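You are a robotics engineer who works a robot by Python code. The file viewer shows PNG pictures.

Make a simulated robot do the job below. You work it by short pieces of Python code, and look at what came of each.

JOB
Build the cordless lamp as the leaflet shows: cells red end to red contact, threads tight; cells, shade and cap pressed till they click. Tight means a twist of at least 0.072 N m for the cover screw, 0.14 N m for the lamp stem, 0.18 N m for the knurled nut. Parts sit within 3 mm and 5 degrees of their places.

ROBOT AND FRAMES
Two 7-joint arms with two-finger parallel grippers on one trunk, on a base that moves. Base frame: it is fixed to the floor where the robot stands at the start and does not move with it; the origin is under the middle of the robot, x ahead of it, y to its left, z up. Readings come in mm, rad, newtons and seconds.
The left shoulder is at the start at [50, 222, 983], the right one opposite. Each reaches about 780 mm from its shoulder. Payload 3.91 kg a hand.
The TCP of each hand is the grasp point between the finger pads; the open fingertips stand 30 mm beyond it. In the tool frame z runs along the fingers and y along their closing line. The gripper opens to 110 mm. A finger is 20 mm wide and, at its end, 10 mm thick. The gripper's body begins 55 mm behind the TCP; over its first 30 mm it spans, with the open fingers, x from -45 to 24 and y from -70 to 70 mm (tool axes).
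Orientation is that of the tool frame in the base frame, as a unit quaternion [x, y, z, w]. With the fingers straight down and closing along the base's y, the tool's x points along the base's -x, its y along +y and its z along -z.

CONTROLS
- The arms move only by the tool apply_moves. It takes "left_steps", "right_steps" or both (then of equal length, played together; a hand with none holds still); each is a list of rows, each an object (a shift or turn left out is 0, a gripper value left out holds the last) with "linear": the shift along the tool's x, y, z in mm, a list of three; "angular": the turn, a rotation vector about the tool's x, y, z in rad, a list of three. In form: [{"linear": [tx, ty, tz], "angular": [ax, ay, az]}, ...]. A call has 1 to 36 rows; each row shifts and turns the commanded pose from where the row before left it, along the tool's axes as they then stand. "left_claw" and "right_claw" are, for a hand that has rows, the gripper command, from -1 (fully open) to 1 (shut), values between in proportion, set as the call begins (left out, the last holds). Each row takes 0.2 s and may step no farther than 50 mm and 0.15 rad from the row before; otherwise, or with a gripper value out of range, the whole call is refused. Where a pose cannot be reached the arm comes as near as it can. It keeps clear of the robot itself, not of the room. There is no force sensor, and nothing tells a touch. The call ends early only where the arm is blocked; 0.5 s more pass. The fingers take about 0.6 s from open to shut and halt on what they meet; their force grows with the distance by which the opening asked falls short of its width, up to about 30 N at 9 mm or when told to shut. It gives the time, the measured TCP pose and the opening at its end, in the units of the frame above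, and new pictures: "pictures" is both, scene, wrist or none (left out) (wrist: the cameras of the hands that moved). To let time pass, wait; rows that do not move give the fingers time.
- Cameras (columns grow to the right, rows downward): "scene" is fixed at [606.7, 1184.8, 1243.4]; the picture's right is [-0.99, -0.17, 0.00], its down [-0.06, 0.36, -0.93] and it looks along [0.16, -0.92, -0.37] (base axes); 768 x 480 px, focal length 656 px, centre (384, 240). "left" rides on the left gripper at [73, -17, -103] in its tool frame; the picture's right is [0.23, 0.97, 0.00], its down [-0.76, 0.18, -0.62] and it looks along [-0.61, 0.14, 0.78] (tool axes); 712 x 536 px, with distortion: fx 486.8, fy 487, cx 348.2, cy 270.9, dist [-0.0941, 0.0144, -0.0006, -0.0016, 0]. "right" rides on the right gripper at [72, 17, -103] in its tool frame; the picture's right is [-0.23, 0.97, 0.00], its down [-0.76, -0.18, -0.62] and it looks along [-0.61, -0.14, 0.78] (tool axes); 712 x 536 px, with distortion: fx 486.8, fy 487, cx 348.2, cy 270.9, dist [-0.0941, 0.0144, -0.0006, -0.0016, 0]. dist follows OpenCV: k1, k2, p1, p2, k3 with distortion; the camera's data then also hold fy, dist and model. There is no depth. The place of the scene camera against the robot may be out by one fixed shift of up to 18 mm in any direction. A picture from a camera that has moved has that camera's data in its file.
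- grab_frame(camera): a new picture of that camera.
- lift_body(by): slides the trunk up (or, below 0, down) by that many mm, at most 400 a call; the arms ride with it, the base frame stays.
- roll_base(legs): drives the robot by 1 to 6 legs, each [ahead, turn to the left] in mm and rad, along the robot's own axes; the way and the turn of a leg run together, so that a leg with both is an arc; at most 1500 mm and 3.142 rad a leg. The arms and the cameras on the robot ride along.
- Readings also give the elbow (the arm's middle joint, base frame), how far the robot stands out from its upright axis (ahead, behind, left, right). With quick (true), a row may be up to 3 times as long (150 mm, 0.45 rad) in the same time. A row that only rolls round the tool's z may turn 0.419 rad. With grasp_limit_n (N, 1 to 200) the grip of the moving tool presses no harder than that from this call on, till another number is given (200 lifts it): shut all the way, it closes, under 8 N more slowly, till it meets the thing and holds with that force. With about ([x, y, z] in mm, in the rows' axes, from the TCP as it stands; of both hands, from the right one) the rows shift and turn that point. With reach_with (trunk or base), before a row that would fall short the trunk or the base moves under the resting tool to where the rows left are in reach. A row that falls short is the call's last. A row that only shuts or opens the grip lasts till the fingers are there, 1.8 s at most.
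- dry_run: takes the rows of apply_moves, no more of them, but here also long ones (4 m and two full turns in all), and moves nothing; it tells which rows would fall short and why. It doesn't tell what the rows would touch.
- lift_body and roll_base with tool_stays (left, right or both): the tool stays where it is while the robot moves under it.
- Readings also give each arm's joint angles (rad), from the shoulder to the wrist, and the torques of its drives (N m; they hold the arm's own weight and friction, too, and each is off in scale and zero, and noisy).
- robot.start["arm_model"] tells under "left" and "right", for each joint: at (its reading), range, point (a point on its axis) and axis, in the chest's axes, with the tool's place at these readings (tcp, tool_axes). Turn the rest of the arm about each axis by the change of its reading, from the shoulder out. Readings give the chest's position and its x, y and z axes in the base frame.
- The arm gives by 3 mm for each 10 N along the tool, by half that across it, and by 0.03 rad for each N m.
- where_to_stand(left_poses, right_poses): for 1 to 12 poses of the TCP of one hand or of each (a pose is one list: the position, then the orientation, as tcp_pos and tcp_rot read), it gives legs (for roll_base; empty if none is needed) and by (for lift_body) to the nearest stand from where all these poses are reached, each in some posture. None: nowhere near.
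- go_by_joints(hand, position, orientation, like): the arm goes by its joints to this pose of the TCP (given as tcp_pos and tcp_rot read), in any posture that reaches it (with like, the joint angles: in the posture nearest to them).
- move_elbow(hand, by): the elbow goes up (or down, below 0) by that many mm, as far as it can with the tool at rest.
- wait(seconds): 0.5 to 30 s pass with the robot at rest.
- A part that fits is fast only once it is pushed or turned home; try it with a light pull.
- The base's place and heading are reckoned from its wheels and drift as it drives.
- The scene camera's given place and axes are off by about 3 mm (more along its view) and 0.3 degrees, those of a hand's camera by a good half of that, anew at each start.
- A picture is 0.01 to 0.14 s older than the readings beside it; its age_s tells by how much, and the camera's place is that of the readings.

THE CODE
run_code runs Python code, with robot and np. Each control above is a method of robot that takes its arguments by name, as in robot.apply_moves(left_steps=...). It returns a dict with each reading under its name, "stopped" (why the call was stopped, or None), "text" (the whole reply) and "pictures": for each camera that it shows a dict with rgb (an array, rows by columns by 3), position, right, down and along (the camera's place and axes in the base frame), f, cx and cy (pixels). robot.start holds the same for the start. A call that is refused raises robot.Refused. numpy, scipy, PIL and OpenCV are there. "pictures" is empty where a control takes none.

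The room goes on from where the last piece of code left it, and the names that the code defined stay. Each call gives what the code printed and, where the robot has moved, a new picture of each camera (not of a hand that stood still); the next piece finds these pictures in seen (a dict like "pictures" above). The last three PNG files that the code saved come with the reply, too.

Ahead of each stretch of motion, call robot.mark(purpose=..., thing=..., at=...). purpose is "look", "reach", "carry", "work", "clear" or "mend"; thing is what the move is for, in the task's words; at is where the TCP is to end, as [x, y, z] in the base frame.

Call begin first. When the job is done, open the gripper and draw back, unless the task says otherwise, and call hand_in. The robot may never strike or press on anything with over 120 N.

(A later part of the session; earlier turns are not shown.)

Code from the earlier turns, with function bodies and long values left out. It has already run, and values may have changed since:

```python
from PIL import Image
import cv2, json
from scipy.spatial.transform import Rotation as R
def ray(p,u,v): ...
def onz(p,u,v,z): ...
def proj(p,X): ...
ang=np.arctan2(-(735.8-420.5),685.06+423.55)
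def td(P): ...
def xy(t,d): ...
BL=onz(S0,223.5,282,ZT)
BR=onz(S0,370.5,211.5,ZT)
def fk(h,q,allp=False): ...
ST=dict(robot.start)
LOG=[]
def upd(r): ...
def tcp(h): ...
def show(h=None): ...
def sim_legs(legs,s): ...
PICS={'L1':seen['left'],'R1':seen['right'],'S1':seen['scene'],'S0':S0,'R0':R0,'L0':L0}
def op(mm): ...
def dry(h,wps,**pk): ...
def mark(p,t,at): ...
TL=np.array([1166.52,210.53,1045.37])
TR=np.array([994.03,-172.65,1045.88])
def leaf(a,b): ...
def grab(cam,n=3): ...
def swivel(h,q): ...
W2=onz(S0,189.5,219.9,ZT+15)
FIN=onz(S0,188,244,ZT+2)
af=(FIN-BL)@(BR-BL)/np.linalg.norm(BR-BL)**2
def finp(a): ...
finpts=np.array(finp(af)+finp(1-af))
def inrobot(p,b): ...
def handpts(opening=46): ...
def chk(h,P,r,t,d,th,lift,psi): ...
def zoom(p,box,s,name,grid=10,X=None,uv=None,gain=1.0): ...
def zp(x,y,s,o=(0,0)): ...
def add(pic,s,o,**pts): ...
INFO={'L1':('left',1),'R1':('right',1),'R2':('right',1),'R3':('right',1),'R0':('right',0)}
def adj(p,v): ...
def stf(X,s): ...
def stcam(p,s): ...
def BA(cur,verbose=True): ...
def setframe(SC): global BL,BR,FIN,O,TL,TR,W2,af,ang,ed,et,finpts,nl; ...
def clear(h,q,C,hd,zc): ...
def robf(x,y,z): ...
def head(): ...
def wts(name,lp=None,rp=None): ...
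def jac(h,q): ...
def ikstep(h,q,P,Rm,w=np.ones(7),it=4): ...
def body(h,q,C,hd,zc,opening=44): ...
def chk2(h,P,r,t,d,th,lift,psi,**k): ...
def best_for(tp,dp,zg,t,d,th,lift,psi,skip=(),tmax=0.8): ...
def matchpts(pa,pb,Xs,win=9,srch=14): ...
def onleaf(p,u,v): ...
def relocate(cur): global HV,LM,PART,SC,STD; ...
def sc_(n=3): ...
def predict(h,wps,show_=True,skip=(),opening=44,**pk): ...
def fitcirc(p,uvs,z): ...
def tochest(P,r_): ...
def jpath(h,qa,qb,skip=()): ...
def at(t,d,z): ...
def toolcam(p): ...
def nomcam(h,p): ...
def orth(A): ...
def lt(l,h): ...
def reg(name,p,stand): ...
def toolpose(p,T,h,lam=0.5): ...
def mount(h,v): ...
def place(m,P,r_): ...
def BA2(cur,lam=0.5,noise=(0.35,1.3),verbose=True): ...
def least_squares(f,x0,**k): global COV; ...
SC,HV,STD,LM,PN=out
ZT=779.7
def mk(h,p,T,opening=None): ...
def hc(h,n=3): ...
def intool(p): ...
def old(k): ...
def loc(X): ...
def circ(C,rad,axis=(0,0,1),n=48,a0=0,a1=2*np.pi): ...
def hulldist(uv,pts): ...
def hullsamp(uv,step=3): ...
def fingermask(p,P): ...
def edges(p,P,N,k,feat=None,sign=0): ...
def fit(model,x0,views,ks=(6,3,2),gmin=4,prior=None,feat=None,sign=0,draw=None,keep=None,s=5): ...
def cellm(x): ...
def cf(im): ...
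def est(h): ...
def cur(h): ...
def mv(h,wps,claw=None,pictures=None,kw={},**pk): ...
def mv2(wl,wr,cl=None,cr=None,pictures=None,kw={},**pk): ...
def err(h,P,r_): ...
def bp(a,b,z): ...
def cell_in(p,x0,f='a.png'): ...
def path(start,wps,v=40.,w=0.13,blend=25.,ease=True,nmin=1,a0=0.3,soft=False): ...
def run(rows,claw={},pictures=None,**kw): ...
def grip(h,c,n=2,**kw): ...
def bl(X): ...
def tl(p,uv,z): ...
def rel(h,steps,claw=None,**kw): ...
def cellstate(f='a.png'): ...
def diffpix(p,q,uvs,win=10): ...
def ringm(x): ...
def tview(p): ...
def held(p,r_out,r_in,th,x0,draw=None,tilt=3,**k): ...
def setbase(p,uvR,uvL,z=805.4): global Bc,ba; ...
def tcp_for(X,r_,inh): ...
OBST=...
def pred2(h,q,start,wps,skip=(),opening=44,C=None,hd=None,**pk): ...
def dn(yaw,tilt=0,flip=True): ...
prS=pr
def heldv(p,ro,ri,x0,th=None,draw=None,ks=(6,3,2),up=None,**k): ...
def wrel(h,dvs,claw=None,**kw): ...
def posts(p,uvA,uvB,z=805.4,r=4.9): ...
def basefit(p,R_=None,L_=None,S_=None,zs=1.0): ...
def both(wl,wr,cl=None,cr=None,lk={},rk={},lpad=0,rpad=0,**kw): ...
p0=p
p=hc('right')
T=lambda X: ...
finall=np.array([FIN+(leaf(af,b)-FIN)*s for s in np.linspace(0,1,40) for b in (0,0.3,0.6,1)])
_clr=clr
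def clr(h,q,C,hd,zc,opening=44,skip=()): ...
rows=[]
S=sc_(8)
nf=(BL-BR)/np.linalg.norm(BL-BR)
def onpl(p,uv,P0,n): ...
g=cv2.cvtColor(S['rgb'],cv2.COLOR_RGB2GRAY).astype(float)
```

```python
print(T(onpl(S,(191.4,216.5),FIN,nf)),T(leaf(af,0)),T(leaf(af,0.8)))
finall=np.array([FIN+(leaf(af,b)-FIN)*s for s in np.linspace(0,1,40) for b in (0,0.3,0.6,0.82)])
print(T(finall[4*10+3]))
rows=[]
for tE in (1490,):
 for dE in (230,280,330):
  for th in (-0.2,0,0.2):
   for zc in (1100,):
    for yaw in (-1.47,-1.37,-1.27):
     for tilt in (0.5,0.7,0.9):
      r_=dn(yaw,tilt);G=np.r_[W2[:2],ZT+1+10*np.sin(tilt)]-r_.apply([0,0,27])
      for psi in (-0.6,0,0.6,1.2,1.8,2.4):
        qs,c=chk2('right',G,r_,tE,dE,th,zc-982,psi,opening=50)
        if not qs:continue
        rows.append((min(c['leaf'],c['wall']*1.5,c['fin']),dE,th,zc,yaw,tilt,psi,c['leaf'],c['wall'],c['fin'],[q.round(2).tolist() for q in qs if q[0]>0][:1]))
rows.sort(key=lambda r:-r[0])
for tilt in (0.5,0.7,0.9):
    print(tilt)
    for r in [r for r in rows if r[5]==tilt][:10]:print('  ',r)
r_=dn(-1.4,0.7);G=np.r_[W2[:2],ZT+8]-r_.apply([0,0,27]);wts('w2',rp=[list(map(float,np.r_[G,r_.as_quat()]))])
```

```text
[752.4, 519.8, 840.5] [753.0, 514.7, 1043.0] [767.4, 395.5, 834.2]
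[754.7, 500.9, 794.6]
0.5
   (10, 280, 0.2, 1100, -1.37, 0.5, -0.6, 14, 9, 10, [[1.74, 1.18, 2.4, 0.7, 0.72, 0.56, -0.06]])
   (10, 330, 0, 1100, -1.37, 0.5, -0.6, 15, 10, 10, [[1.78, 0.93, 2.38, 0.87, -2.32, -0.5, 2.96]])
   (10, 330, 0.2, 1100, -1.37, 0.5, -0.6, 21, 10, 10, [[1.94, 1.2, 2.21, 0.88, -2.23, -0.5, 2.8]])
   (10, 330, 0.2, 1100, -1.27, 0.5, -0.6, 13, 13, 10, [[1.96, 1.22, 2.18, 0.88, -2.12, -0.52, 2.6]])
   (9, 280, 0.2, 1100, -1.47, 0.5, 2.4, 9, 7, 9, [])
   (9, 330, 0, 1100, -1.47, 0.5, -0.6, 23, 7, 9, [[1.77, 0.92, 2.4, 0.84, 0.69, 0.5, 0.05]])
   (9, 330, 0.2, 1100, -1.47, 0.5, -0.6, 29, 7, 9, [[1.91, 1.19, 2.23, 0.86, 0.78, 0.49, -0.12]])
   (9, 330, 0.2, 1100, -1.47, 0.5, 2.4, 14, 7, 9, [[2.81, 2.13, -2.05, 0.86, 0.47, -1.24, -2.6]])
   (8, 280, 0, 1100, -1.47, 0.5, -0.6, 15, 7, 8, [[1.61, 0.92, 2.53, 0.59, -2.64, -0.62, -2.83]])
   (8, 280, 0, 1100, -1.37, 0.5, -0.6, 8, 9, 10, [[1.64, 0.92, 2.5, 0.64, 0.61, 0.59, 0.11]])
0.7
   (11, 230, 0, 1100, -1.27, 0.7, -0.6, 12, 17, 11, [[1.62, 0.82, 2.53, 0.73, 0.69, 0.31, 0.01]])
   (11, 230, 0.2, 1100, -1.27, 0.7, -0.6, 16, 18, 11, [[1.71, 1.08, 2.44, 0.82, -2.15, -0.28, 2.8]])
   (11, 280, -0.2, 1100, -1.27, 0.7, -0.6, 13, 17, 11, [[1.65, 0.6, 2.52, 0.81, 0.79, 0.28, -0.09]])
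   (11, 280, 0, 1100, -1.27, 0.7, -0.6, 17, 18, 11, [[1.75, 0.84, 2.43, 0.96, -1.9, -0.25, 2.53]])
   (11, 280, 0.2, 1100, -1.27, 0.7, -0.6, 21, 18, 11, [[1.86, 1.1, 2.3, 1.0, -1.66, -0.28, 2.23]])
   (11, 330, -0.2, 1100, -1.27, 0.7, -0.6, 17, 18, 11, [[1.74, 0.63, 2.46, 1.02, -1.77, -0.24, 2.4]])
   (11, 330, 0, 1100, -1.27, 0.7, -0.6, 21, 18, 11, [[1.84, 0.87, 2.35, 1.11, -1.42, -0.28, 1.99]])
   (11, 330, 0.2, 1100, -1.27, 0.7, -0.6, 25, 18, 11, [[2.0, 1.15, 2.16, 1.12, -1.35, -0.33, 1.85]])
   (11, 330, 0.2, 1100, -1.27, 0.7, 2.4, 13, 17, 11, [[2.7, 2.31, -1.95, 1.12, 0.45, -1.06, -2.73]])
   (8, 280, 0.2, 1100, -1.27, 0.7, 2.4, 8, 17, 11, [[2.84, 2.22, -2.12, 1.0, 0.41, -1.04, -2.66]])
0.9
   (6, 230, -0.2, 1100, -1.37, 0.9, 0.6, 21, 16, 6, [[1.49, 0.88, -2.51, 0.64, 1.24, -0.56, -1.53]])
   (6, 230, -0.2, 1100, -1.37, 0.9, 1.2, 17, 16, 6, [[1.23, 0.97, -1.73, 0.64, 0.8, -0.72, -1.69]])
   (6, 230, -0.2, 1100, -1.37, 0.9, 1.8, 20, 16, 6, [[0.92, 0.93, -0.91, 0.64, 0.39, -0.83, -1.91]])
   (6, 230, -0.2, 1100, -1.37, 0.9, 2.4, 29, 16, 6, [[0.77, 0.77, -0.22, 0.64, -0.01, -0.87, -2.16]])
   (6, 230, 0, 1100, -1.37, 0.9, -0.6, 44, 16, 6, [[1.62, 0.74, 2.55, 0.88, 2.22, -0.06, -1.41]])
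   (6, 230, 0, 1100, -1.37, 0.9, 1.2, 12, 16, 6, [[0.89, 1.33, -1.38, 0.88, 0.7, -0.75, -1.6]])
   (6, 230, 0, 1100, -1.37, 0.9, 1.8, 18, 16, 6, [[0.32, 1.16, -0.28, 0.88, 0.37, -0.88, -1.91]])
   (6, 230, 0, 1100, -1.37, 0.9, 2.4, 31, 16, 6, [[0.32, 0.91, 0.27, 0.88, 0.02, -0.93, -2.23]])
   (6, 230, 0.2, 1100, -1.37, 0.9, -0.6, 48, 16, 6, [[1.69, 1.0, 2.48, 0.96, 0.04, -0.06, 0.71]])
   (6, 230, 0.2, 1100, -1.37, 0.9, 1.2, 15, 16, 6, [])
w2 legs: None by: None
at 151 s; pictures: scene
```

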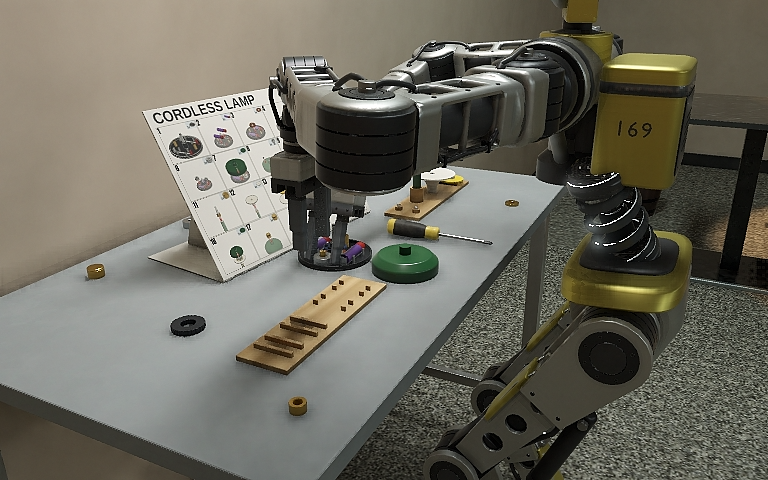

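```python
finall=np.array([FIN+(leaf(af,b)-FIN)*s for s in np.linspace(0,1,40) for b in (0.22,0.45,0.7,1)])
print(T(finall[4*11]))
rows=[]
for tE in (1490,):
 for dE in (230,280,330):
  for th in (-0.2,0,0.2):
   for zc in (1100,):
    for yaw in (-1.47,-1.37,-1.27):
     for tilt in (0.6,0.75,0.9,1.05):
      r_=dn(yaw,tilt);G=np.r_[W2[:2],ZT+1+10*np.sin(tilt)]-r_.apply([0,0,27])
      for psi in (0,0.6,1.2,1.8,2.4):
        qs,c=chk2('right',G,r_,tE,dE,th,zc-982,psi,opening=50)
        qs=[q for q in qs if q[0]>0 and q[1]<1.5]
        if not qs:continue
        rows.append((min(c['leaf'],c['wall']*1.5,c['fin']*1.5),dE,th,yaw,psi,tilt,c['leaf'],c['wall'],c['fin'],qs[0].round(2).tolist()))
rows.sort(key=lambda r:-r[0])
for tilt in (0.6,0.75,0.9,1.05):
    print(tilt)
    for r in [r for r in rows if r[5]==tilt][:8]:print('  ',r)
```

```text
[752.1, 522.4, 839.9]
0.6
   (12, 230, 0, -1.47, 2.4, 0.6, 12, 8, 21, [0.85, 1.0, -0.14, 0.37, 0.33, -1.0, -2.4])
   (12.0, 230, 0.2, -1.47, 2.4, 0.6, 15, 8, 21, [0.2, 1.12, 0.54, 0.57, 0.35, -1.07, -2.45])
   (12, 280, 0, -1.47, 2.4, 0.6, 12, 8, 21, [0.36, 1.02, 0.3, 0.77, 0.33, -1.16, -2.4])
   (12.0, 280, 0.2, -1.47, 0, 0.6, 14, 8, 21, [2.22, 1.3, 2.51, 0.83, 2.63, -0.37, -2.39])
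   (12.0, 330, 0, -1.47, 2.4, 0.6, 16, 8, 21, [0.06, 0.99, 0.6, 0.97, 0.35, -1.21, -2.45])
   (12.0, 330, 0.2, -1.47, 0, 0.6, 16, 8, 21, [2.64, 1.3, 2.09, 0.99, 2.61, -0.26, -2.43])
   (11, 330, -0.2, -1.47, 2.4, 0.6, 11, 8, 21, [0.56, 0.92, 0.04, 0.84, 0.32, -1.19, -2.39])
   (9, 280, -0.2, -1.47, 2.4, 0.6, 9, 8, 21, [0.89, 0.86, -0.25, 0.53, 0.31, -1.08, -2.37])
0.75
   (13.5, 230, 0, -1.47, 1.8, 0.75, 14, 9, 14, [0.64, 1.15, -0.56, 0.67, 0.59, -0.95, -2.02])
   (13.5, 230, 0, -1.47, 2.4, 0.75, 25, 9, 14, [0.55, 0.96, 0.09, 0.67, 0.15, -1.02, -2.24])
   (13.5, 230, 0.2, -1.47, 2.4, 0.75, 30, 9, 14, [0.02, 1.02, 0.68, 0.79, 0.18, -1.04, -2.31])
   (13.5, 280, -0.2, -1.47, 2.4, 0.75, 24, 9, 14, [0.69, 0.85, -0.12, 0.76, 0.14, -1.06, -2.24])
   (13.5, 280, 0, -1.47, 2.4, 0.75, 27, 9, 14, [0.21, 0.95, 0.41, 0.94, 0.17, -1.1, -2.29])
   (13.5, 280, 0.2, -1.47, 0, 0.75, 29, 9, 14, [2.28, 1.26, 2.46, 1.0, 1.78, -0.23, -1.54])
   (13.5, 330, -0.2, -1.47, 2.4, 0.75, 26, 9, 14, [0.41, 0.88, 0.14, 1.0, 0.16, -1.13, -2.29])
   (13.5, 330, 0.2, -1.47, 0, 0.75, 30, 9, 14, [2.64, 1.28, 2.09, 1.14, 1.31, -0.17, -1.12])
0.9
   (15.0, 230, -0.2, -1.47, 0.6, 0.9, 34, 10, 11, [1.42, 0.81, -2.46, 0.51, 1.34, -0.64, -1.57])
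   (15.0, 230, -0.2, -1.47, 1.2, 0.9, 31, 10, 11, [1.23, 0.89, -1.74, 0.51, 0.85, -0.78, -1.68])
   (15.0, 230, -0.2, -1.47, 1.8, 0.9, 34, 10, 11, [1.01, 0.86, -0.98, 0.51, 0.38, -0.87, -1.85])
   (15.0, 230, -0.2, -1.47, 2.4, 0.9, 41, 10, 11, [0.88, 0.74, -0.31, 0.51, -0.08, -0.89, -2.04])
   (15.0, 230, 0, -1.47, 1.2, 0.9, 23, 10, 11, [0.99, 1.27, -1.47, 0.81, 0.73, -0.82, -1.56])
   (15.0, 230, 0, -1.47, 1.8, 0.9, 28, 10, 11, [0.46, 1.14, -0.42, 0.81, 0.35, -0.94, -1.82])
   (15.0, 230, 0, -1.47, 2.4, 0.9, 42, 10, 11, [0.41, 0.91, 0.18, 0.81, -0.04, -0.98, -2.11])
   (15.0, 280, -0.2, -1.47, 1.2, 0.9, 20, 10, 11, [1.21, 1.13, -1.71, 0.87, 0.71, -0.85, -1.53])
1.05
   (9.0, 230, -0.2, -1.47, 0.6, 1.05, 48, 11, 6, [1.4, 0.82, -2.46, 0.6, 0.98, -0.7, -1.22])
   (9.0, 230, -0.2, -1.47, 1.2, 1.05, 44, 11, 6, [1.17, 0.9, -1.71, 0.6, 0.55, -0.82, -1.41])
   (9.0, 230, -0.2, -1.47, 1.8, 1.05, 47, 11, 6, [0.91, 0.86, -0.93, 0.6, 0.12, -0.88, -1.64])
   (9.0, 230, -0.2, -1.47, 2.4, 1.05, 57, 11, 6, [0.77, 0.71, -0.26, 0.6, -0.3, -0.86, -1.87])
   (9.0, 230, 0, -1.47, 0.6, 1.05, 43, 11, 6, [1.52, 1.16, -2.54, 0.86, 0.8, -0.72, -1.05])
   (9.0, 230, 0, -1.47, 1.2, 1.05, 37, 11, 6, [0.86, 1.26, -1.38, 0.86, 0.46, -0.87, -1.33])
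   (9.0, 230, 0, -1.47, 1.8, 1.05, 43, 11, 6, [0.37, 1.1, -0.37, 0.86, 0.1, -0.94, -1.64])
   (9.0, 230, 0, -1.47, 2.4, 1.05, 58, 11, 6, [0.34, 0.86, 0.21, 0.86, -0.26, -0.92, -1.95])
at 151 s; pictures: none, as the robot has not moved
```

```python
def standC(t,d,th,z=1104): return np.r_[xy(t,d),z],ang+th
def carry_over(pose,C0,h0,C1,h1):
    Rz=R.from_euler('z',h1-h0);return Rz.apply(pose[0]-C0)+C1,Rz*pose[1]
C0=np.array(ST['chest position']);h0=head();s0=tcp('right');q0=ST['right_joint angles']
up=(s0[0]+[0,0,95],s0[1]);q1,w,e,mar=pred2('right',q0,s0,[up],skip=('base',));print(q1,w)
def tips(t,d,z,r_): return np.r_[xy(t,d),z]-r_.apply([0,0,30])
for thE,dE in ((0,235),(-0.1,235),(0,270)):
  CM,hM=standC(1495,0,0);CE,hE=standC(1495,dE,thE)
  sM=carry_over(up,C0,h0,CM,hM)
  rT=dn(-1.3,0.8)
  for nm,via in(('A',[(np.r_[xy(1400,400),930],dn(0.3,0.35)),(np.r_[xy(1150,330),930],dn(-0.8,0.6)),(np.r_[xy(1000,260),930],rT)]),):
    q2,w,e,mar=pred2('right',q1,sM,via,C=CM,hd=hM);print(thE,dE,'swing',round(e),q2,round(swivel('right',q2),2),mar.min().round(2),{k:v for k,v in w.items() if v<80})
    sE=carry_over(via[-1],CM,hM,CE,hE);print('   at E',T(sE[0]),{k:v for k,v in clr('right',q2,CE[:2],hE,CE[2]).items() if v<80})
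    rG=dn(-1.45,0.88)
    wp=[(tips(860,585,880,rG),rG),(tips(700,600,840,rG),rG),(tips(668,604,789,rG),rG)]
    q3,w,e,mar=pred2('right',q2,sE,wp,C=CE,hd=hE,opening=50);print('   in',round(e),q3,round(swivel('right',q3),2),mar.min().round(2),{k:v for k,v in w.items() if v<80})
```

```text
[ 1.67  0.04 -1.74  1.49 -1.39  1.07 -0.19] {'leaf': 59, 'wall': 340, 'stem': 35, 'white': 211, 'shade': 45, 'cover': 326, 'nut': 287, 'cap': 328, 'ring': 239, 'sleeve': 377, 'fin': 82}
0 235 swing 15 [ 1.03  1.88 -1.32  2.48 -2.42  1.62  2.03] 1.32 0.01 {}
   at E [1000.0, 495.0, 930.0] {}
   in 0 [ 0.93  1.28 -1.38  0.78 -2.39  0.79  1.5 ] 1.23 0.11 {'leaf': 19, 'wall': 11, 'fin': 10}
-0.1 235 swing 15 [ 1.03  1.88 -1.32  2.48 -2.42  1.62  2.03] 1.32 0.01 {}
   at E [976.5, 444.3, 930.0] {}
   in 0 [ 1.    1.1  -1.29  0.67 -2.48  0.82  1.4 ] 1.42 0.1 {'leaf': 21, 'wall': 11, 'fin': 10}
0 270 swing 15 [ 1.03  1.88 -1.32  2.48 -2.42  1.62  2.03] 1.32 0.01 {}
   at E [1000.0, 530.0, 930.0] {}
   in 0 [ 0.9   1.41 -1.46  0.95 -2.39  0.77  1.62] 1.11 0.1 {'leaf': 16, 'wall': 11, 'fin': 10}
at 151 s; pictures: none, as the robot has not moved
```

```python
print(list(PICS.keys()),INFO)
ims=[PICS[k]['rgb'] for k in PICS if k!='S' and PICS[k]['rgb'].shape[0]==536]
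ims=[cv2.resize(i,(474,357),interpolation=cv2.INTER_AREA) for i in ims]
while len(ims)%4:ims.append(np.zeros_like(ims[0]))
Image.fromarray(np.vstack([np.hstack(ims[i:i+4]) for i in range(0,len(ims),4)])).save('a.png')
print(td(SC['position']),SC['position'])
```

```text
['L1', 'R1', 'S1', 'S0', 'R0', 'L0', 'R2', 'R3', 'S', 'R4', 'L2', 'S3', 'R5', 'L3', 'S4', 'R6', 'S5', 'R7', 'L4', 'S6', 'R8', 'L5', 'R9', 'R10', 'L6', 'S7', 'A1', 'A2', 'A3', 'A4'] {'L1': ('left', 1), 'R1': ('right', 1), 'R2': ('right', 1), 'R3': ('right', 1), 'R0': ('right', 0), 'R4': ('right', 1), 'R5': ('right', 2), 'R10': ('right', 3), 'L6': ('left', 3), 'L2': ('left', 1), 'A1': ('left', 3), 'A2': ('left', 3), 'A3': ('left', 3), 'A4': ('left', 3)}
[1596.02 -297.89] [ 622.99 1190.08 1235.36]
at 151 s; pictures: none, as the robot has not moved
```

```python
ks=[k for k in PICS if PICS[k]['rgb'].shape[0]==536];print(ks)
ims=[cv2.resize(PICS[k]['rgb'],(300,226),interpolation=cv2.INTER_AREA) for k in ks]
while len(ims)%6:ims.append(np.zeros_like(ims[0]))
Image.fromarray(np.vstack([np.hstack(ims[i:i+6]) for i in range(0,len(ims),6)])).save('a.png')
```

```text
['L1', 'R1', 'R0', 'L0', 'R2', 'R3', 'R4', 'L2', 'R5', 'L3', 'R6', 'R7', 'L4', 'R8', 'L5', 'R9', 'R10', 'L6', 'A1', 'A2', 'A3', 'A4']
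at 151 s; pictures: a.png
```

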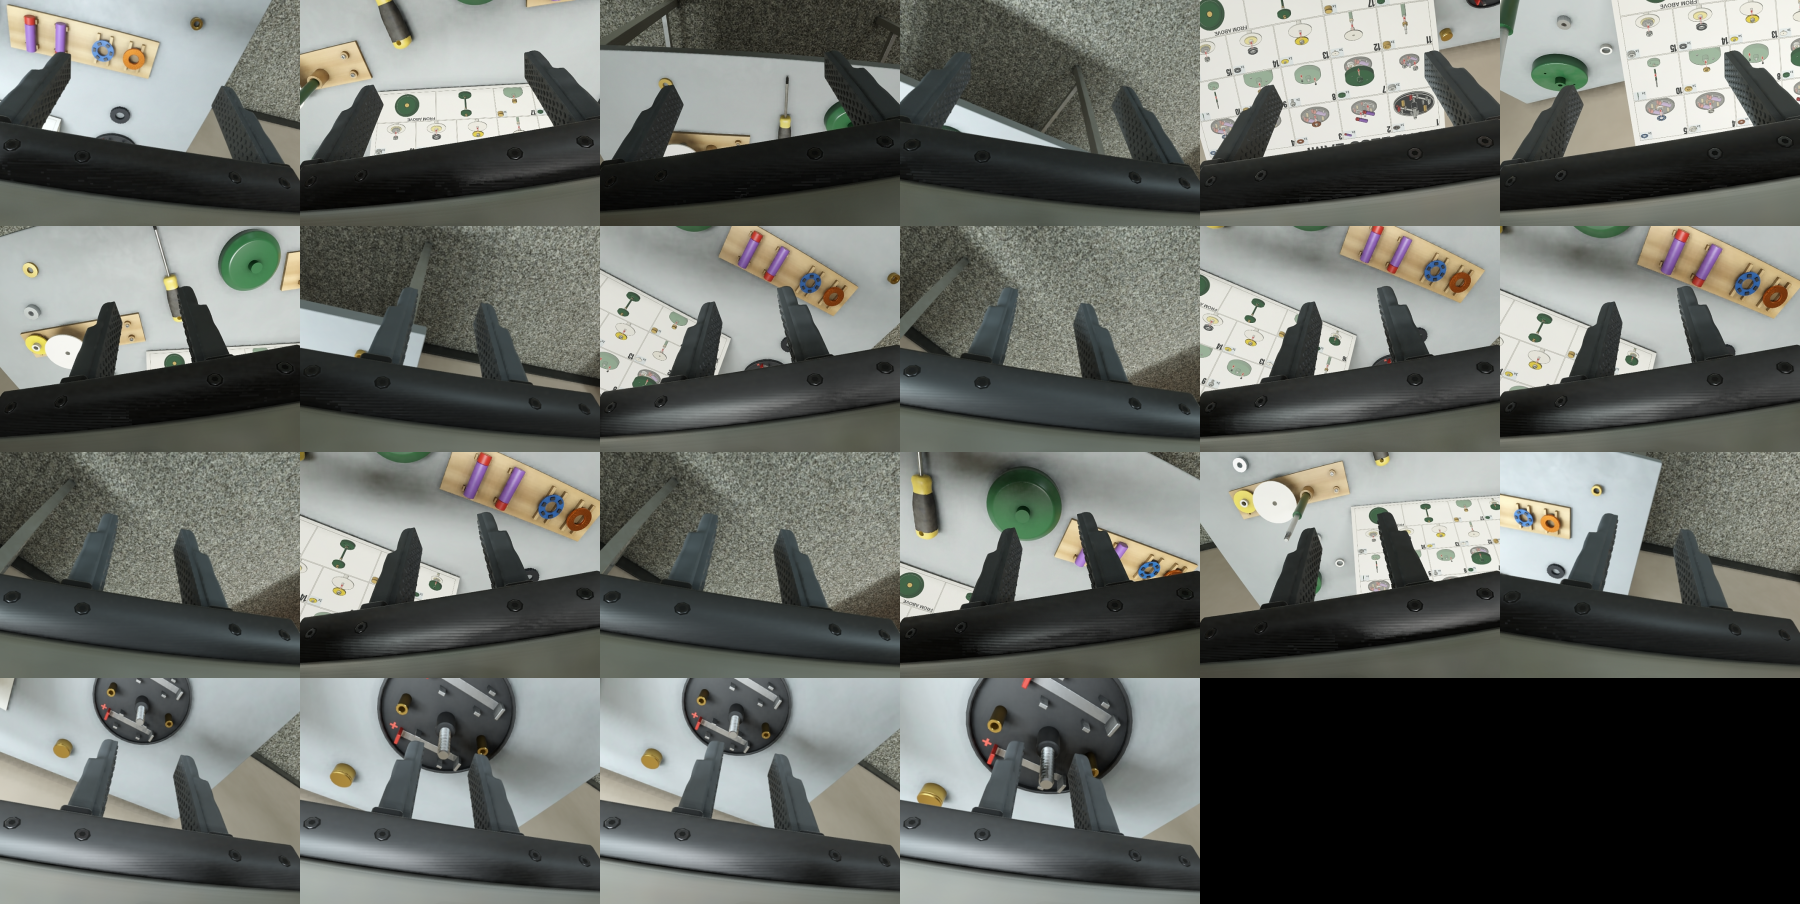

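```python
for k in ('L2','L6'):
    p=old(k);print(k,[td(onz(p,u,v,0)).round().tolist() for u,v in((0,0),(356,0),(711,0),(711,200),(711,330))])
p=PICS['L3'];print([td(onz(p,u,v,0)).round().tolist() for u,v in((0,0),(356,0),(711,0),(711,200),(711,350))])
Image.fromarray(np.hstack([PICS['L3']['rgb'],PICS['L6']['rgb']])).save('a.png')
```

```text
L2 [[516.0, 103.0], [1232.0, -73.0], [1940.0, -299.0], [2278.0, 106.0], [2652.0, 522.0]]
L6 [[400.0, 275.0], [1205.0, 107.0], [1997.0, -116.0], [2357.0, 347.0], [2757.0, 824.0]]
[[840.0, 159.0], [1280.0, -430.0], [1682.0, -1053.0], [2197.0, -954.0], [2853.0, -855.0]]
at 151 s; pictures: a.png
```

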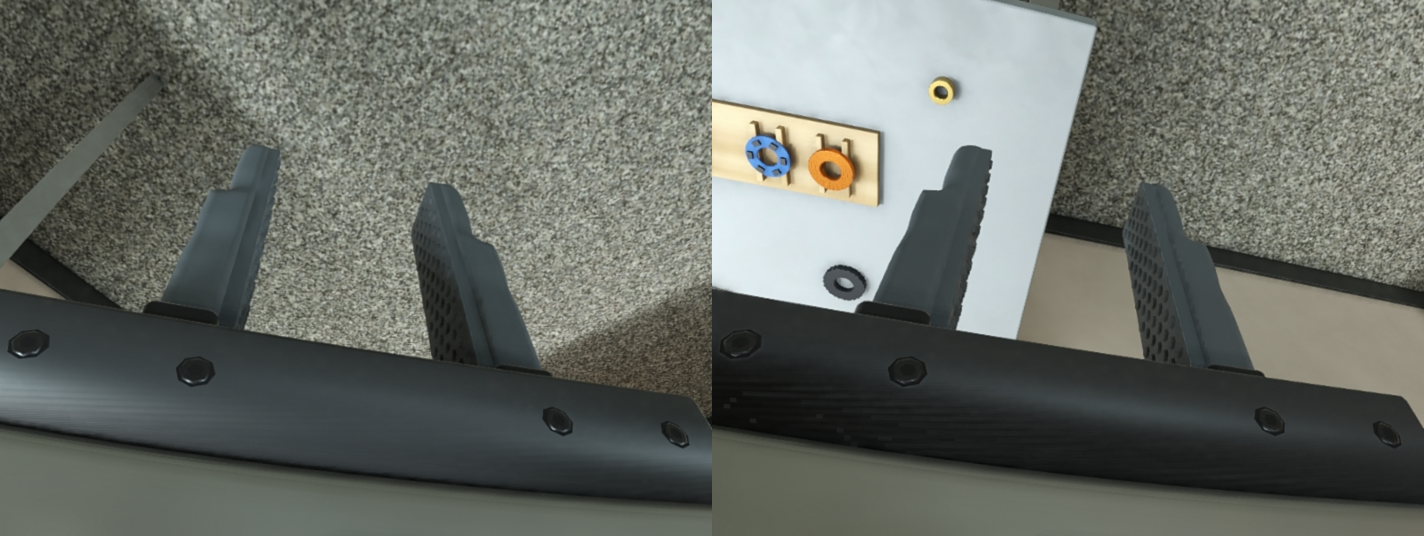

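```python
legs=[[-330,np.pi/2+0.013],[778,0],[553,-np.pi/2]]
s=np.array(ST['robot x, y, heading']);print(s)
for i in range(1,4):e=sim_legs(legs[:i],s);print(td(e),np.degrees(e[2]-ang))
```

```text
[464.5  173.4   -0.32]
[ 370.64 -352.91] 89.99481926230742
[1148.64 -352.84] 89.99481926230742
[1500.66   -0.76] -0.005180737692591146
at 151 s; pictures: none, as the robot has not moved
```

```python
DR=np.zeros(3);RAW=dict(ST)
def applyDR():
    Rz=R.from_euler('z',DR[2]/1000)
    for h in('left','right'):
        ST[h+'_tcp_pos']=stf(RAW[h+'_tcp_pos'],DR).round(2).tolist();ST[h+'_tcp_rot']=(Rz*R.from_quat(RAW[h+'_tcp_rot'])).as_quat().tolist();ST[h+'_elbow']=stf(RAW[h+'_elbow'],DR).round(1).tolist()
    ST['chest position']=stf(RAW['chest position'],DR).round(1).tolist();ST['chest axes']=Rz.apply(np.array(RAW['chest axes'],float)).tolist()
    x,y,a=RAW['robot x, y, heading'];ST['robot x, y, heading']=[*stf([x,y,0],DR)[:2].round(1).tolist(),round(a+DR[2]/1000,4)]
def upd(r):
    for k,v in r.items():
        if k not in('pictures','text'): ST[k]=v;RAW[k]=v
    applyDR()
    if r.get('stopped'): print('STOPPED:',r['stopped'])
    LOG.append({k:v for k,v in r.items() if k!='pictures'})
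    return r
def cur(h): return toolpose(stcam(robot.grab_frame(camera=h)['pictures'][h],DR),tcp(h),h)
def hc(h,n=3): return mk(h,stcam(grab(h,n),DR),tcp(h),ST[h+'_opening'])
def where():
    s=ST['robot x, y, heading'];print('stand',td(s),round(np.degrees(s[2]-ang),2),'chest z',ST['chest position'][2])
refS=sc_(6)
P,r_=cur('right')
mark('clear','grey weight',P+[0,0,100])
mv('right',[(P+[0,0,100],r_)])
pB=hc('right');plRef=hc('left');show()
Image.fromarray(pB['rgb']).save('a.png')
```

```text
left [858.7 369.  929.9] td [884.52 174.86] z-axis [-0.002, -0.002, -1.0] open 47.8 q [1.581, 1.447, -1.518, 2.311, 1.618, -1.614, 0.899] elbow [730.4, 628.1, 1104.6]
right [893.4 170.3 914.9] td [705.58 267.97] z-axis [0.093, 0.328, -0.94] open 36.8 q [1.677, 0.045, -1.73, 1.494, -1.384, 1.084, -0.195] elbow [732.1, -141.7, 1131.7]
base [464.5, 173.4, np.float64(-0.32)] chest [469.3, 172.4, 1104.6] t 152.4
at 152 s; pictures: scene, right, a.png
```

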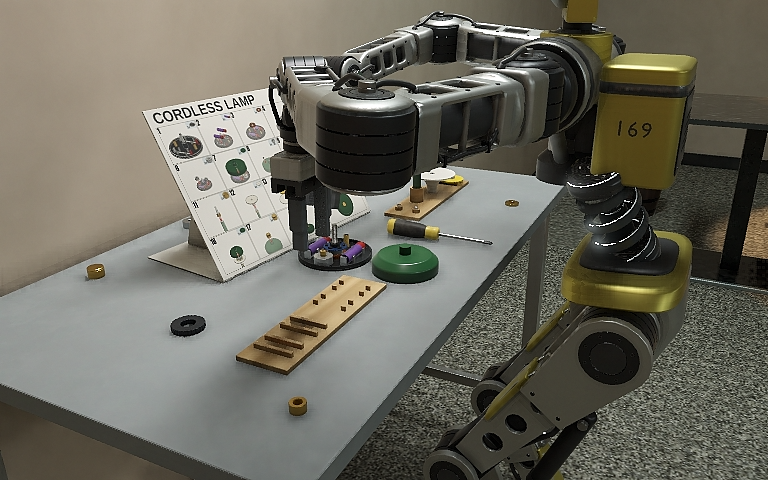

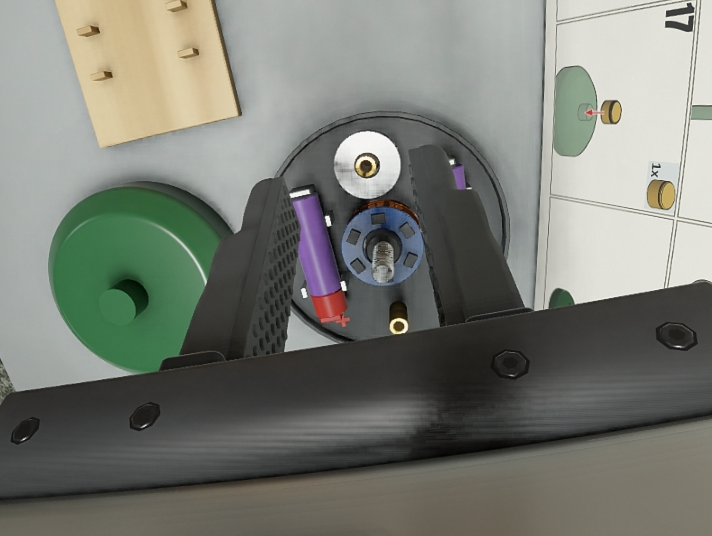

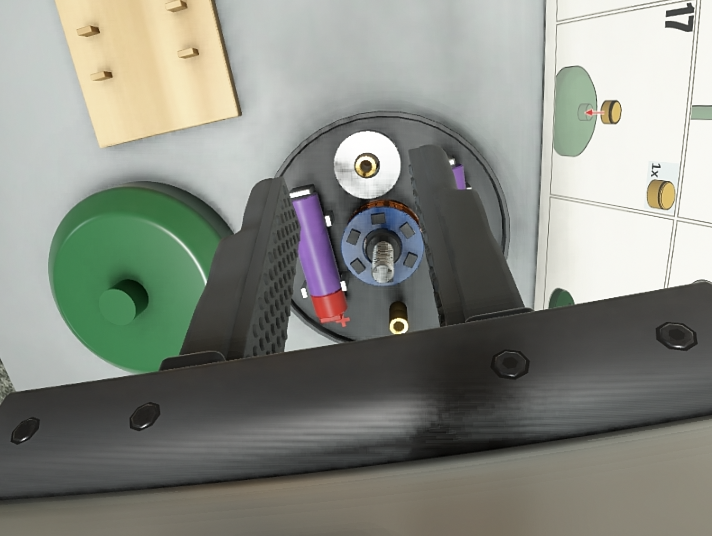

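```python
mark('reach','second grey weight',np.r_[W2[:2],810])
r=upd(robot.roll_base(legs=legs[:2]));print(r['text'][:300]);where()
pl=hc('left');pr=hc('right')
cor=[np.r_[xy(1200,0),ZT],np.r_[xy(1153,35),0],np.r_[xy(1200,658),ZT]]
Image.fromarray(np.hstack([zoom(pl,(0,0,712,536),1,None,grid=0,X=cor),zoom(pr,(0,0,712,536),1,None,grid=0,X=cor)])).save('a.png')
```

```text
clock: 160.6
left_tcp_pos: [199.4, 1190.6, 929.9]
left_tcp_rot: [-0.623, 0.782, -0.001, 0.003]
left_opening: 47.8
left_joint angles: [1.58, 1.45, -1.517, 2.314, 1.616, -1.611, 0.897]
left_joint torques: [5.36, 0.16, 3.9, -0.34, -0.19, 0.05, 0.17]
left_elbow: [-51.6, 1049.2, 1106.6]
right_tcp_pos: [3
stand [1174.29 -379.8 ] 92.3 chest z 1105.0
at 161 s; pictures: scene, right, left, a.png
```

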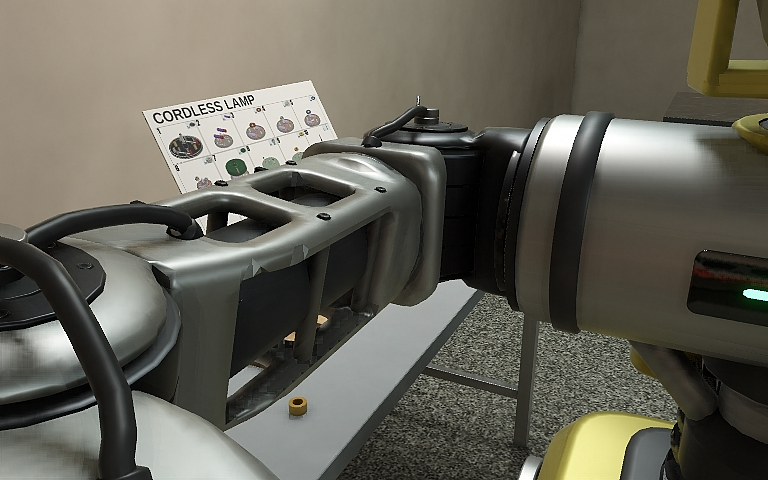

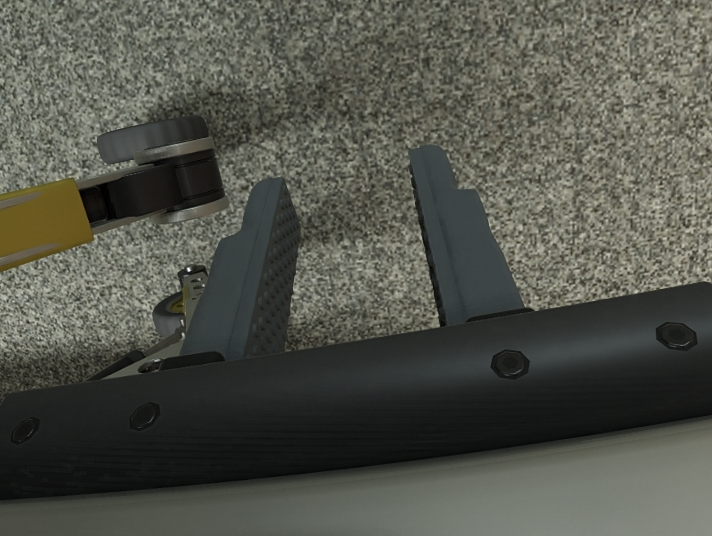

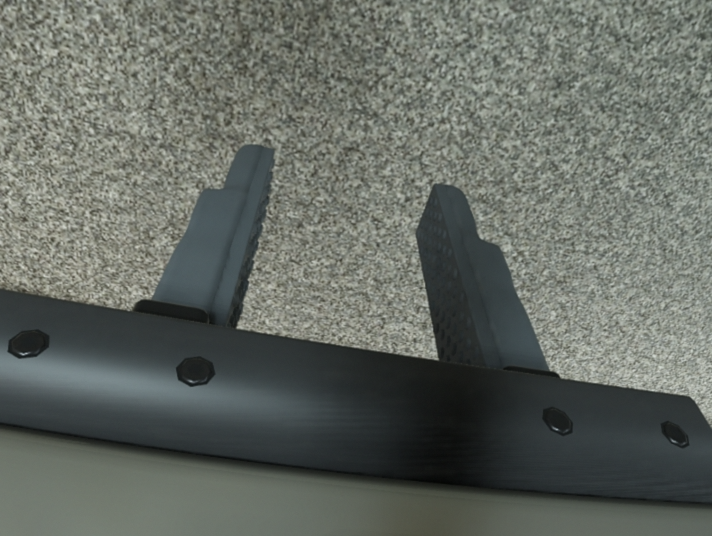

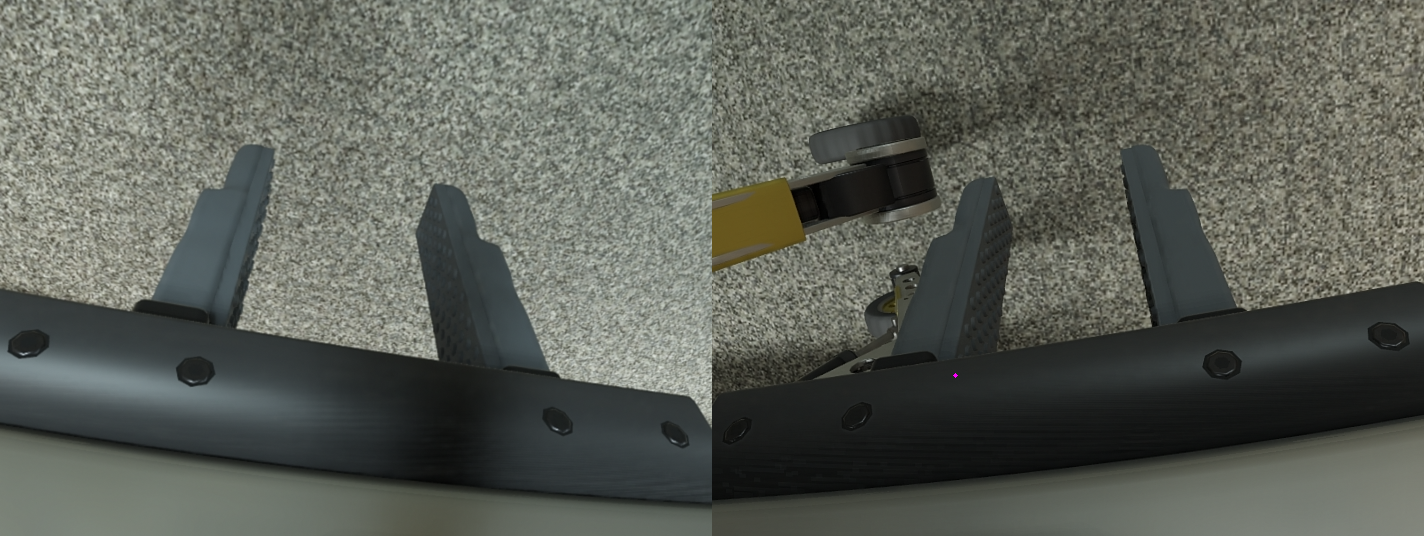

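```python
S=sc_();C=np.array(ST['chest position']);Rz=R.from_euler('z',head())
Tq,Ro,Pj,Aj=fk('right',ST['right_joint angles'],True);Pw=Rz.apply(Pj)+C;Aw=Rz.apply(Aj)
X=[Pw[3]+Aw[3]*s for s in np.linspace(-70,70,15)]+[Pw[5]+Aw[5]*s for s in np.linspace(-70,70,15)]+[Pw[1]+Aw[1]*s for s in np.linspace(-70,70,15)]
zoom(S,(0,0,768,480),2,'a.png',grid=50,X=np.array(X));print(proj(S,Pw).round())
```

```text
[[   550.    223.]
 [   445.    209.]
 [   379.    242.]
 [    20.    497.]
 [   300.    942.]
 [-44776. -44560.]
 [ 11360.  13258.]]
at 161 s; pictures: a.png
```

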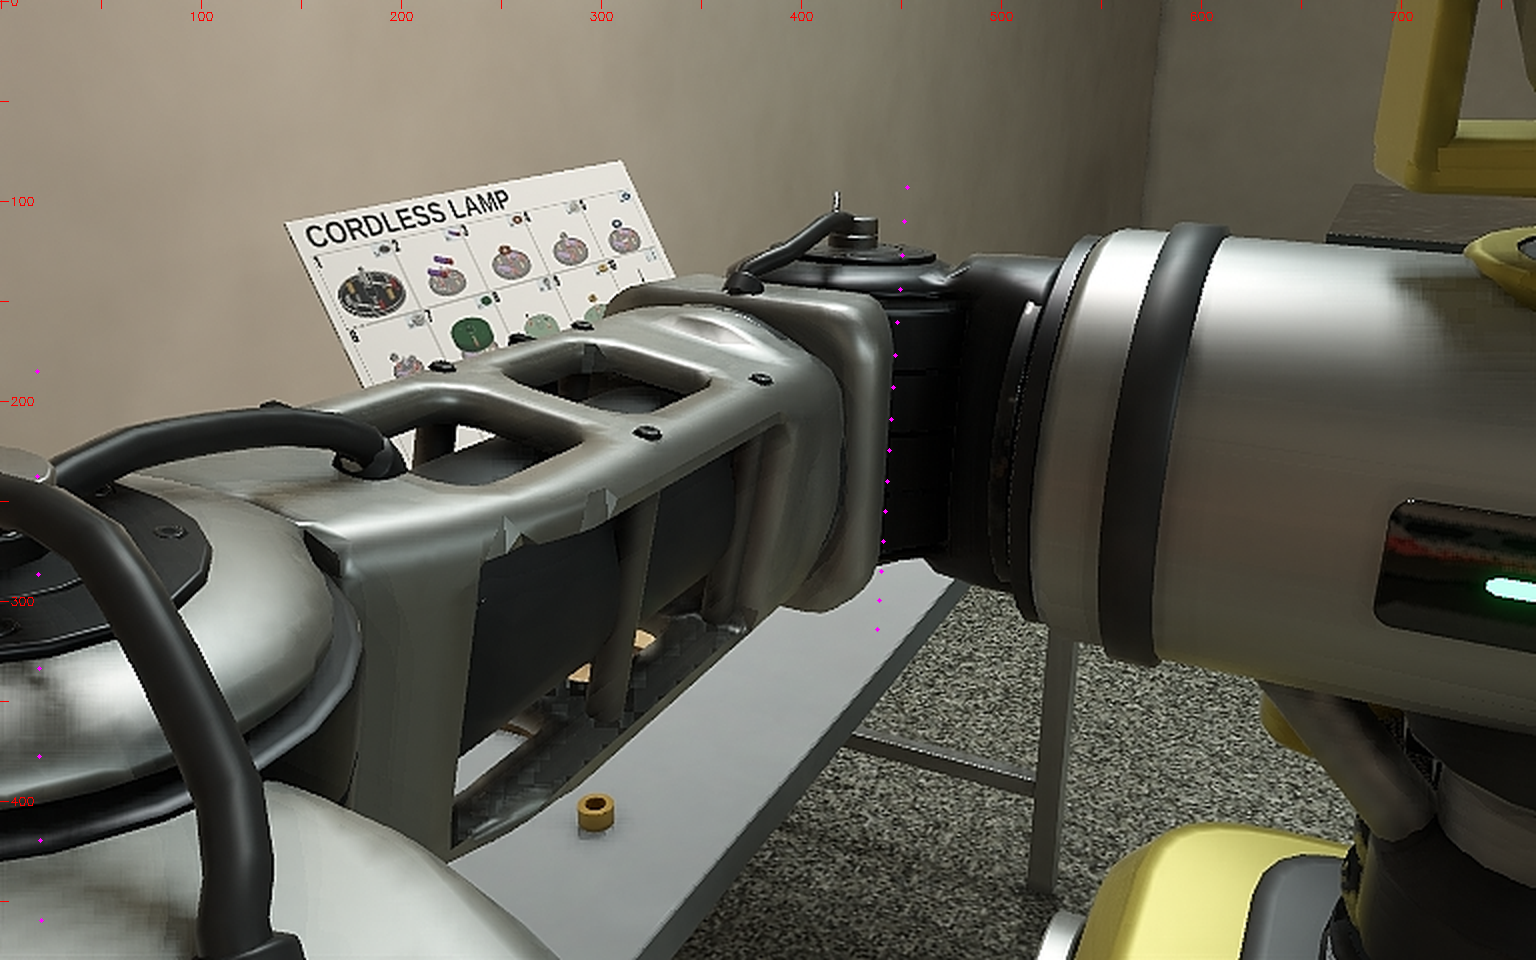

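```python
r=upd(robot.roll_base(legs=[[500,-np.radians(92.3)]]));where();show()
pl=hc('left');pr=hc('right')
cor=[np.r_[xy(1200,0),ZT],np.r_[xy(1153,35),0],np.r_[xy(1200,658),ZT]]+[np.r_[xy(t,668),0] for t in range(1200,2500,100)]
Image.fromarray(np.hstack([zoom(pl,(0,0,712,536),1,None,grid=0,X=cor),zoom(pr,(0,0,712,536),1,None,grid=0,X=cor)])).save('a.png')
```

```text
stand [1500.97  -67.61] -2.93 chest z 1103.3
left [1208.1 1210.6  929.7] td [1792.35  253.67] z-axis [-0.003, -0.004, -1.0] open 47.8 q [1.578, 1.449, -1.515, 2.313, 1.616, -1.611, 0.897] elbow [1090.4, 1476.1, 1107.3]
right [1236.6 1009.9  912.7] td [1609.64  341.48] z-axis [0.107, 0.326, -0.939] open 36.8 q [1.676, 0.044, -1.73, 1.492, -1.386, 1.084, -0.197] elbow [1063.8, 706.2, 1132.9]
base [813.8, 1029.9, np.float64(-0.358)] chest [813.2, 1029.2, 1103.3] t 165.0
at 165 s; pictures: scene, right, left, a.png
```

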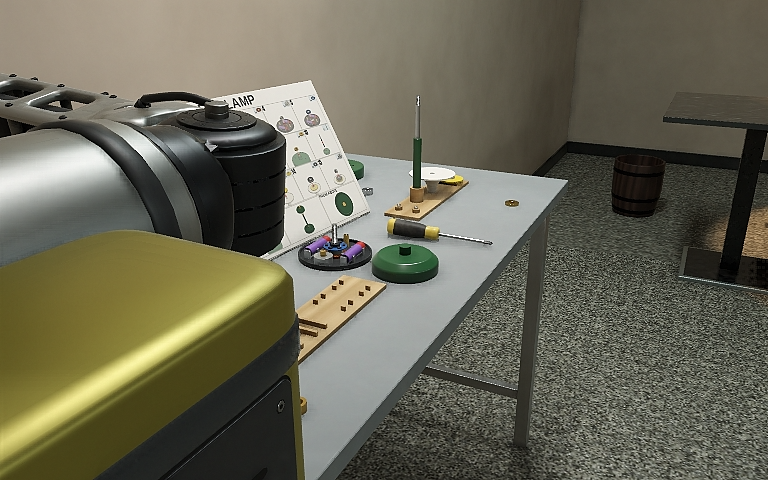

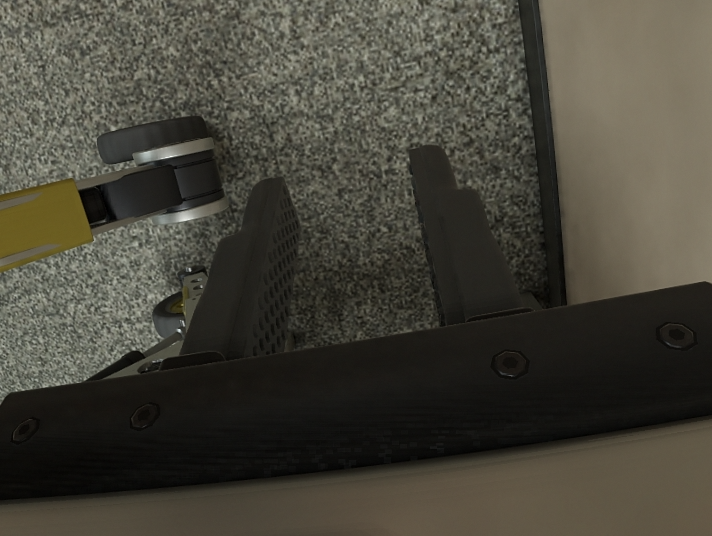

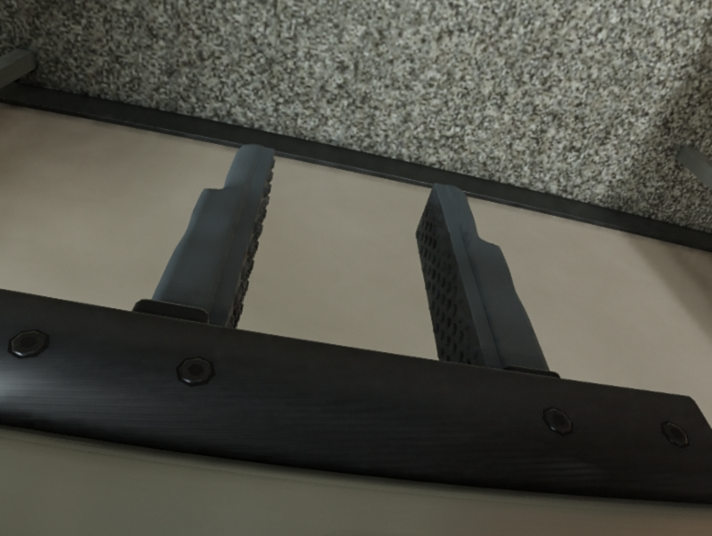

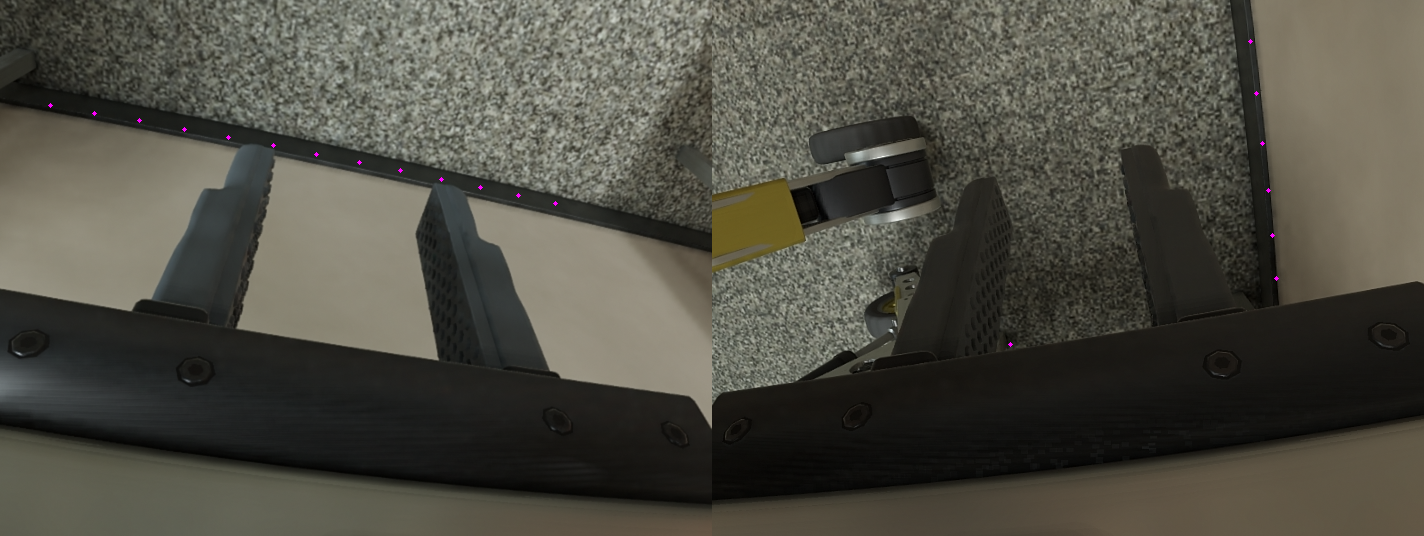

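```python
thr=head()-ang
def rf(x,y,z,yaw,tilt): return robf(x,y,z),dn(yaw+thr,tilt)
via=[rf(430,-60,925,0.5,0.3),rf(410,-340,925,-0.6,0.5),rf(270,-500,930,-1.35,0.8)]
q2,w,e,mar=pred2('right',ST['right_joint angles'],tcp('right'),via);print(round(e),q2,round(swivel('right',q2),2),mar,w)
dry('right',via)
CM=np.array(ST['chest position']);hM=head()
for dE,thE in((235,-0.05),(235,-0.12),(215,-0.05)):
    CE,hE=standC(1490,dE,thE);sE=carry_over(via[-1],CM,hM,CE,hE);rG=dn(-1.45,0.88)
    wp=[(tips(860,585,880,rG),rG),(tips(700,600,840,rG),rG),(tips(668,604,789,rG),rG)]
    q3,w,e,mar=pred2('right',q2,sE,wp,C=CE,hd=hE,opening=50);print(T(sE[0]),round(e),q3,round(swivel('right',q3),2),mar.min().round(2),{k:v for k,v in w.items() if v<80})
```

```text
0 [ 2.07  1.88 -2.17  2.43 -2.53  1.85  1.81] 1.66 [0.86 0.48 0.36 0.08 0.33 0.15 1.19] {'leaf': 235, 'wall': 254, 'stem': 619, 'white': 664, 'shade': 245, 'cover': 744, 'nut': 670, 'base': 300, 'cap': 321, 'ring': 124, 'sleeve': 154, 'fin': 279}
every row is in reach
[977.1, 479.7, 930.7] 0 [ 1.51  1.14 -2.42  0.77 -2.04  0.65  1.69] 0.71 0.14 {'leaf': 20, 'wall': 11, 'fin': 10}
[961.3, 443.2, 930.7] 0 [ 1.45  1.02 -2.34  0.69 -2.    0.66  1.63] 0.75 0.15 {'leaf': 21, 'wall': 11, 'fin': 10}
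[977.1, 459.7, 930.7] 0 [ 1.43  1.06 -2.35  0.64 -1.93  0.64  1.6 ] 0.7 0.16 {'leaf': 22, 'wall': 11, 'fin': 10}
at 165 s; pictures: scene
```

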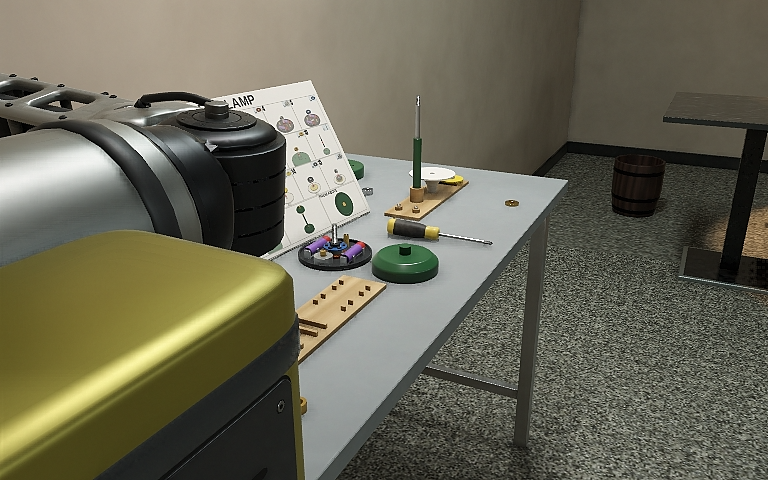

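```python
mark('reach','second grey weight',np.r_[W2[:2],810])
mv('right',via,claw=op(48),blend=40);show('right');print(swivel('right',ST['right_joint angles']))
pr=hc('right');names=['b1fl','b1nl','b1fr','b1nr','sleeve','ring','tabc','shadetop']
zoom(pr,(0,0,712,400),2,'a.png',grid=20,X=[LM[k] for k in names])
```

```text
right [891.3 465.2 930.4] td [986.07 176.87] z-axis [-0.097, -0.712, -0.695] open 48.1 q [1.888, 1.859, -2.03, 2.428, -2.508, 1.81, 1.857] elbow [622.5, 552.3, 1071.2]
base [814.0, 1029.8, np.float64(-0.358)] chest [813.8, 1029.3, 1105.3] t 170.8
1.5939953029766498
at 171 s; pictures: scene, right, a.png
```

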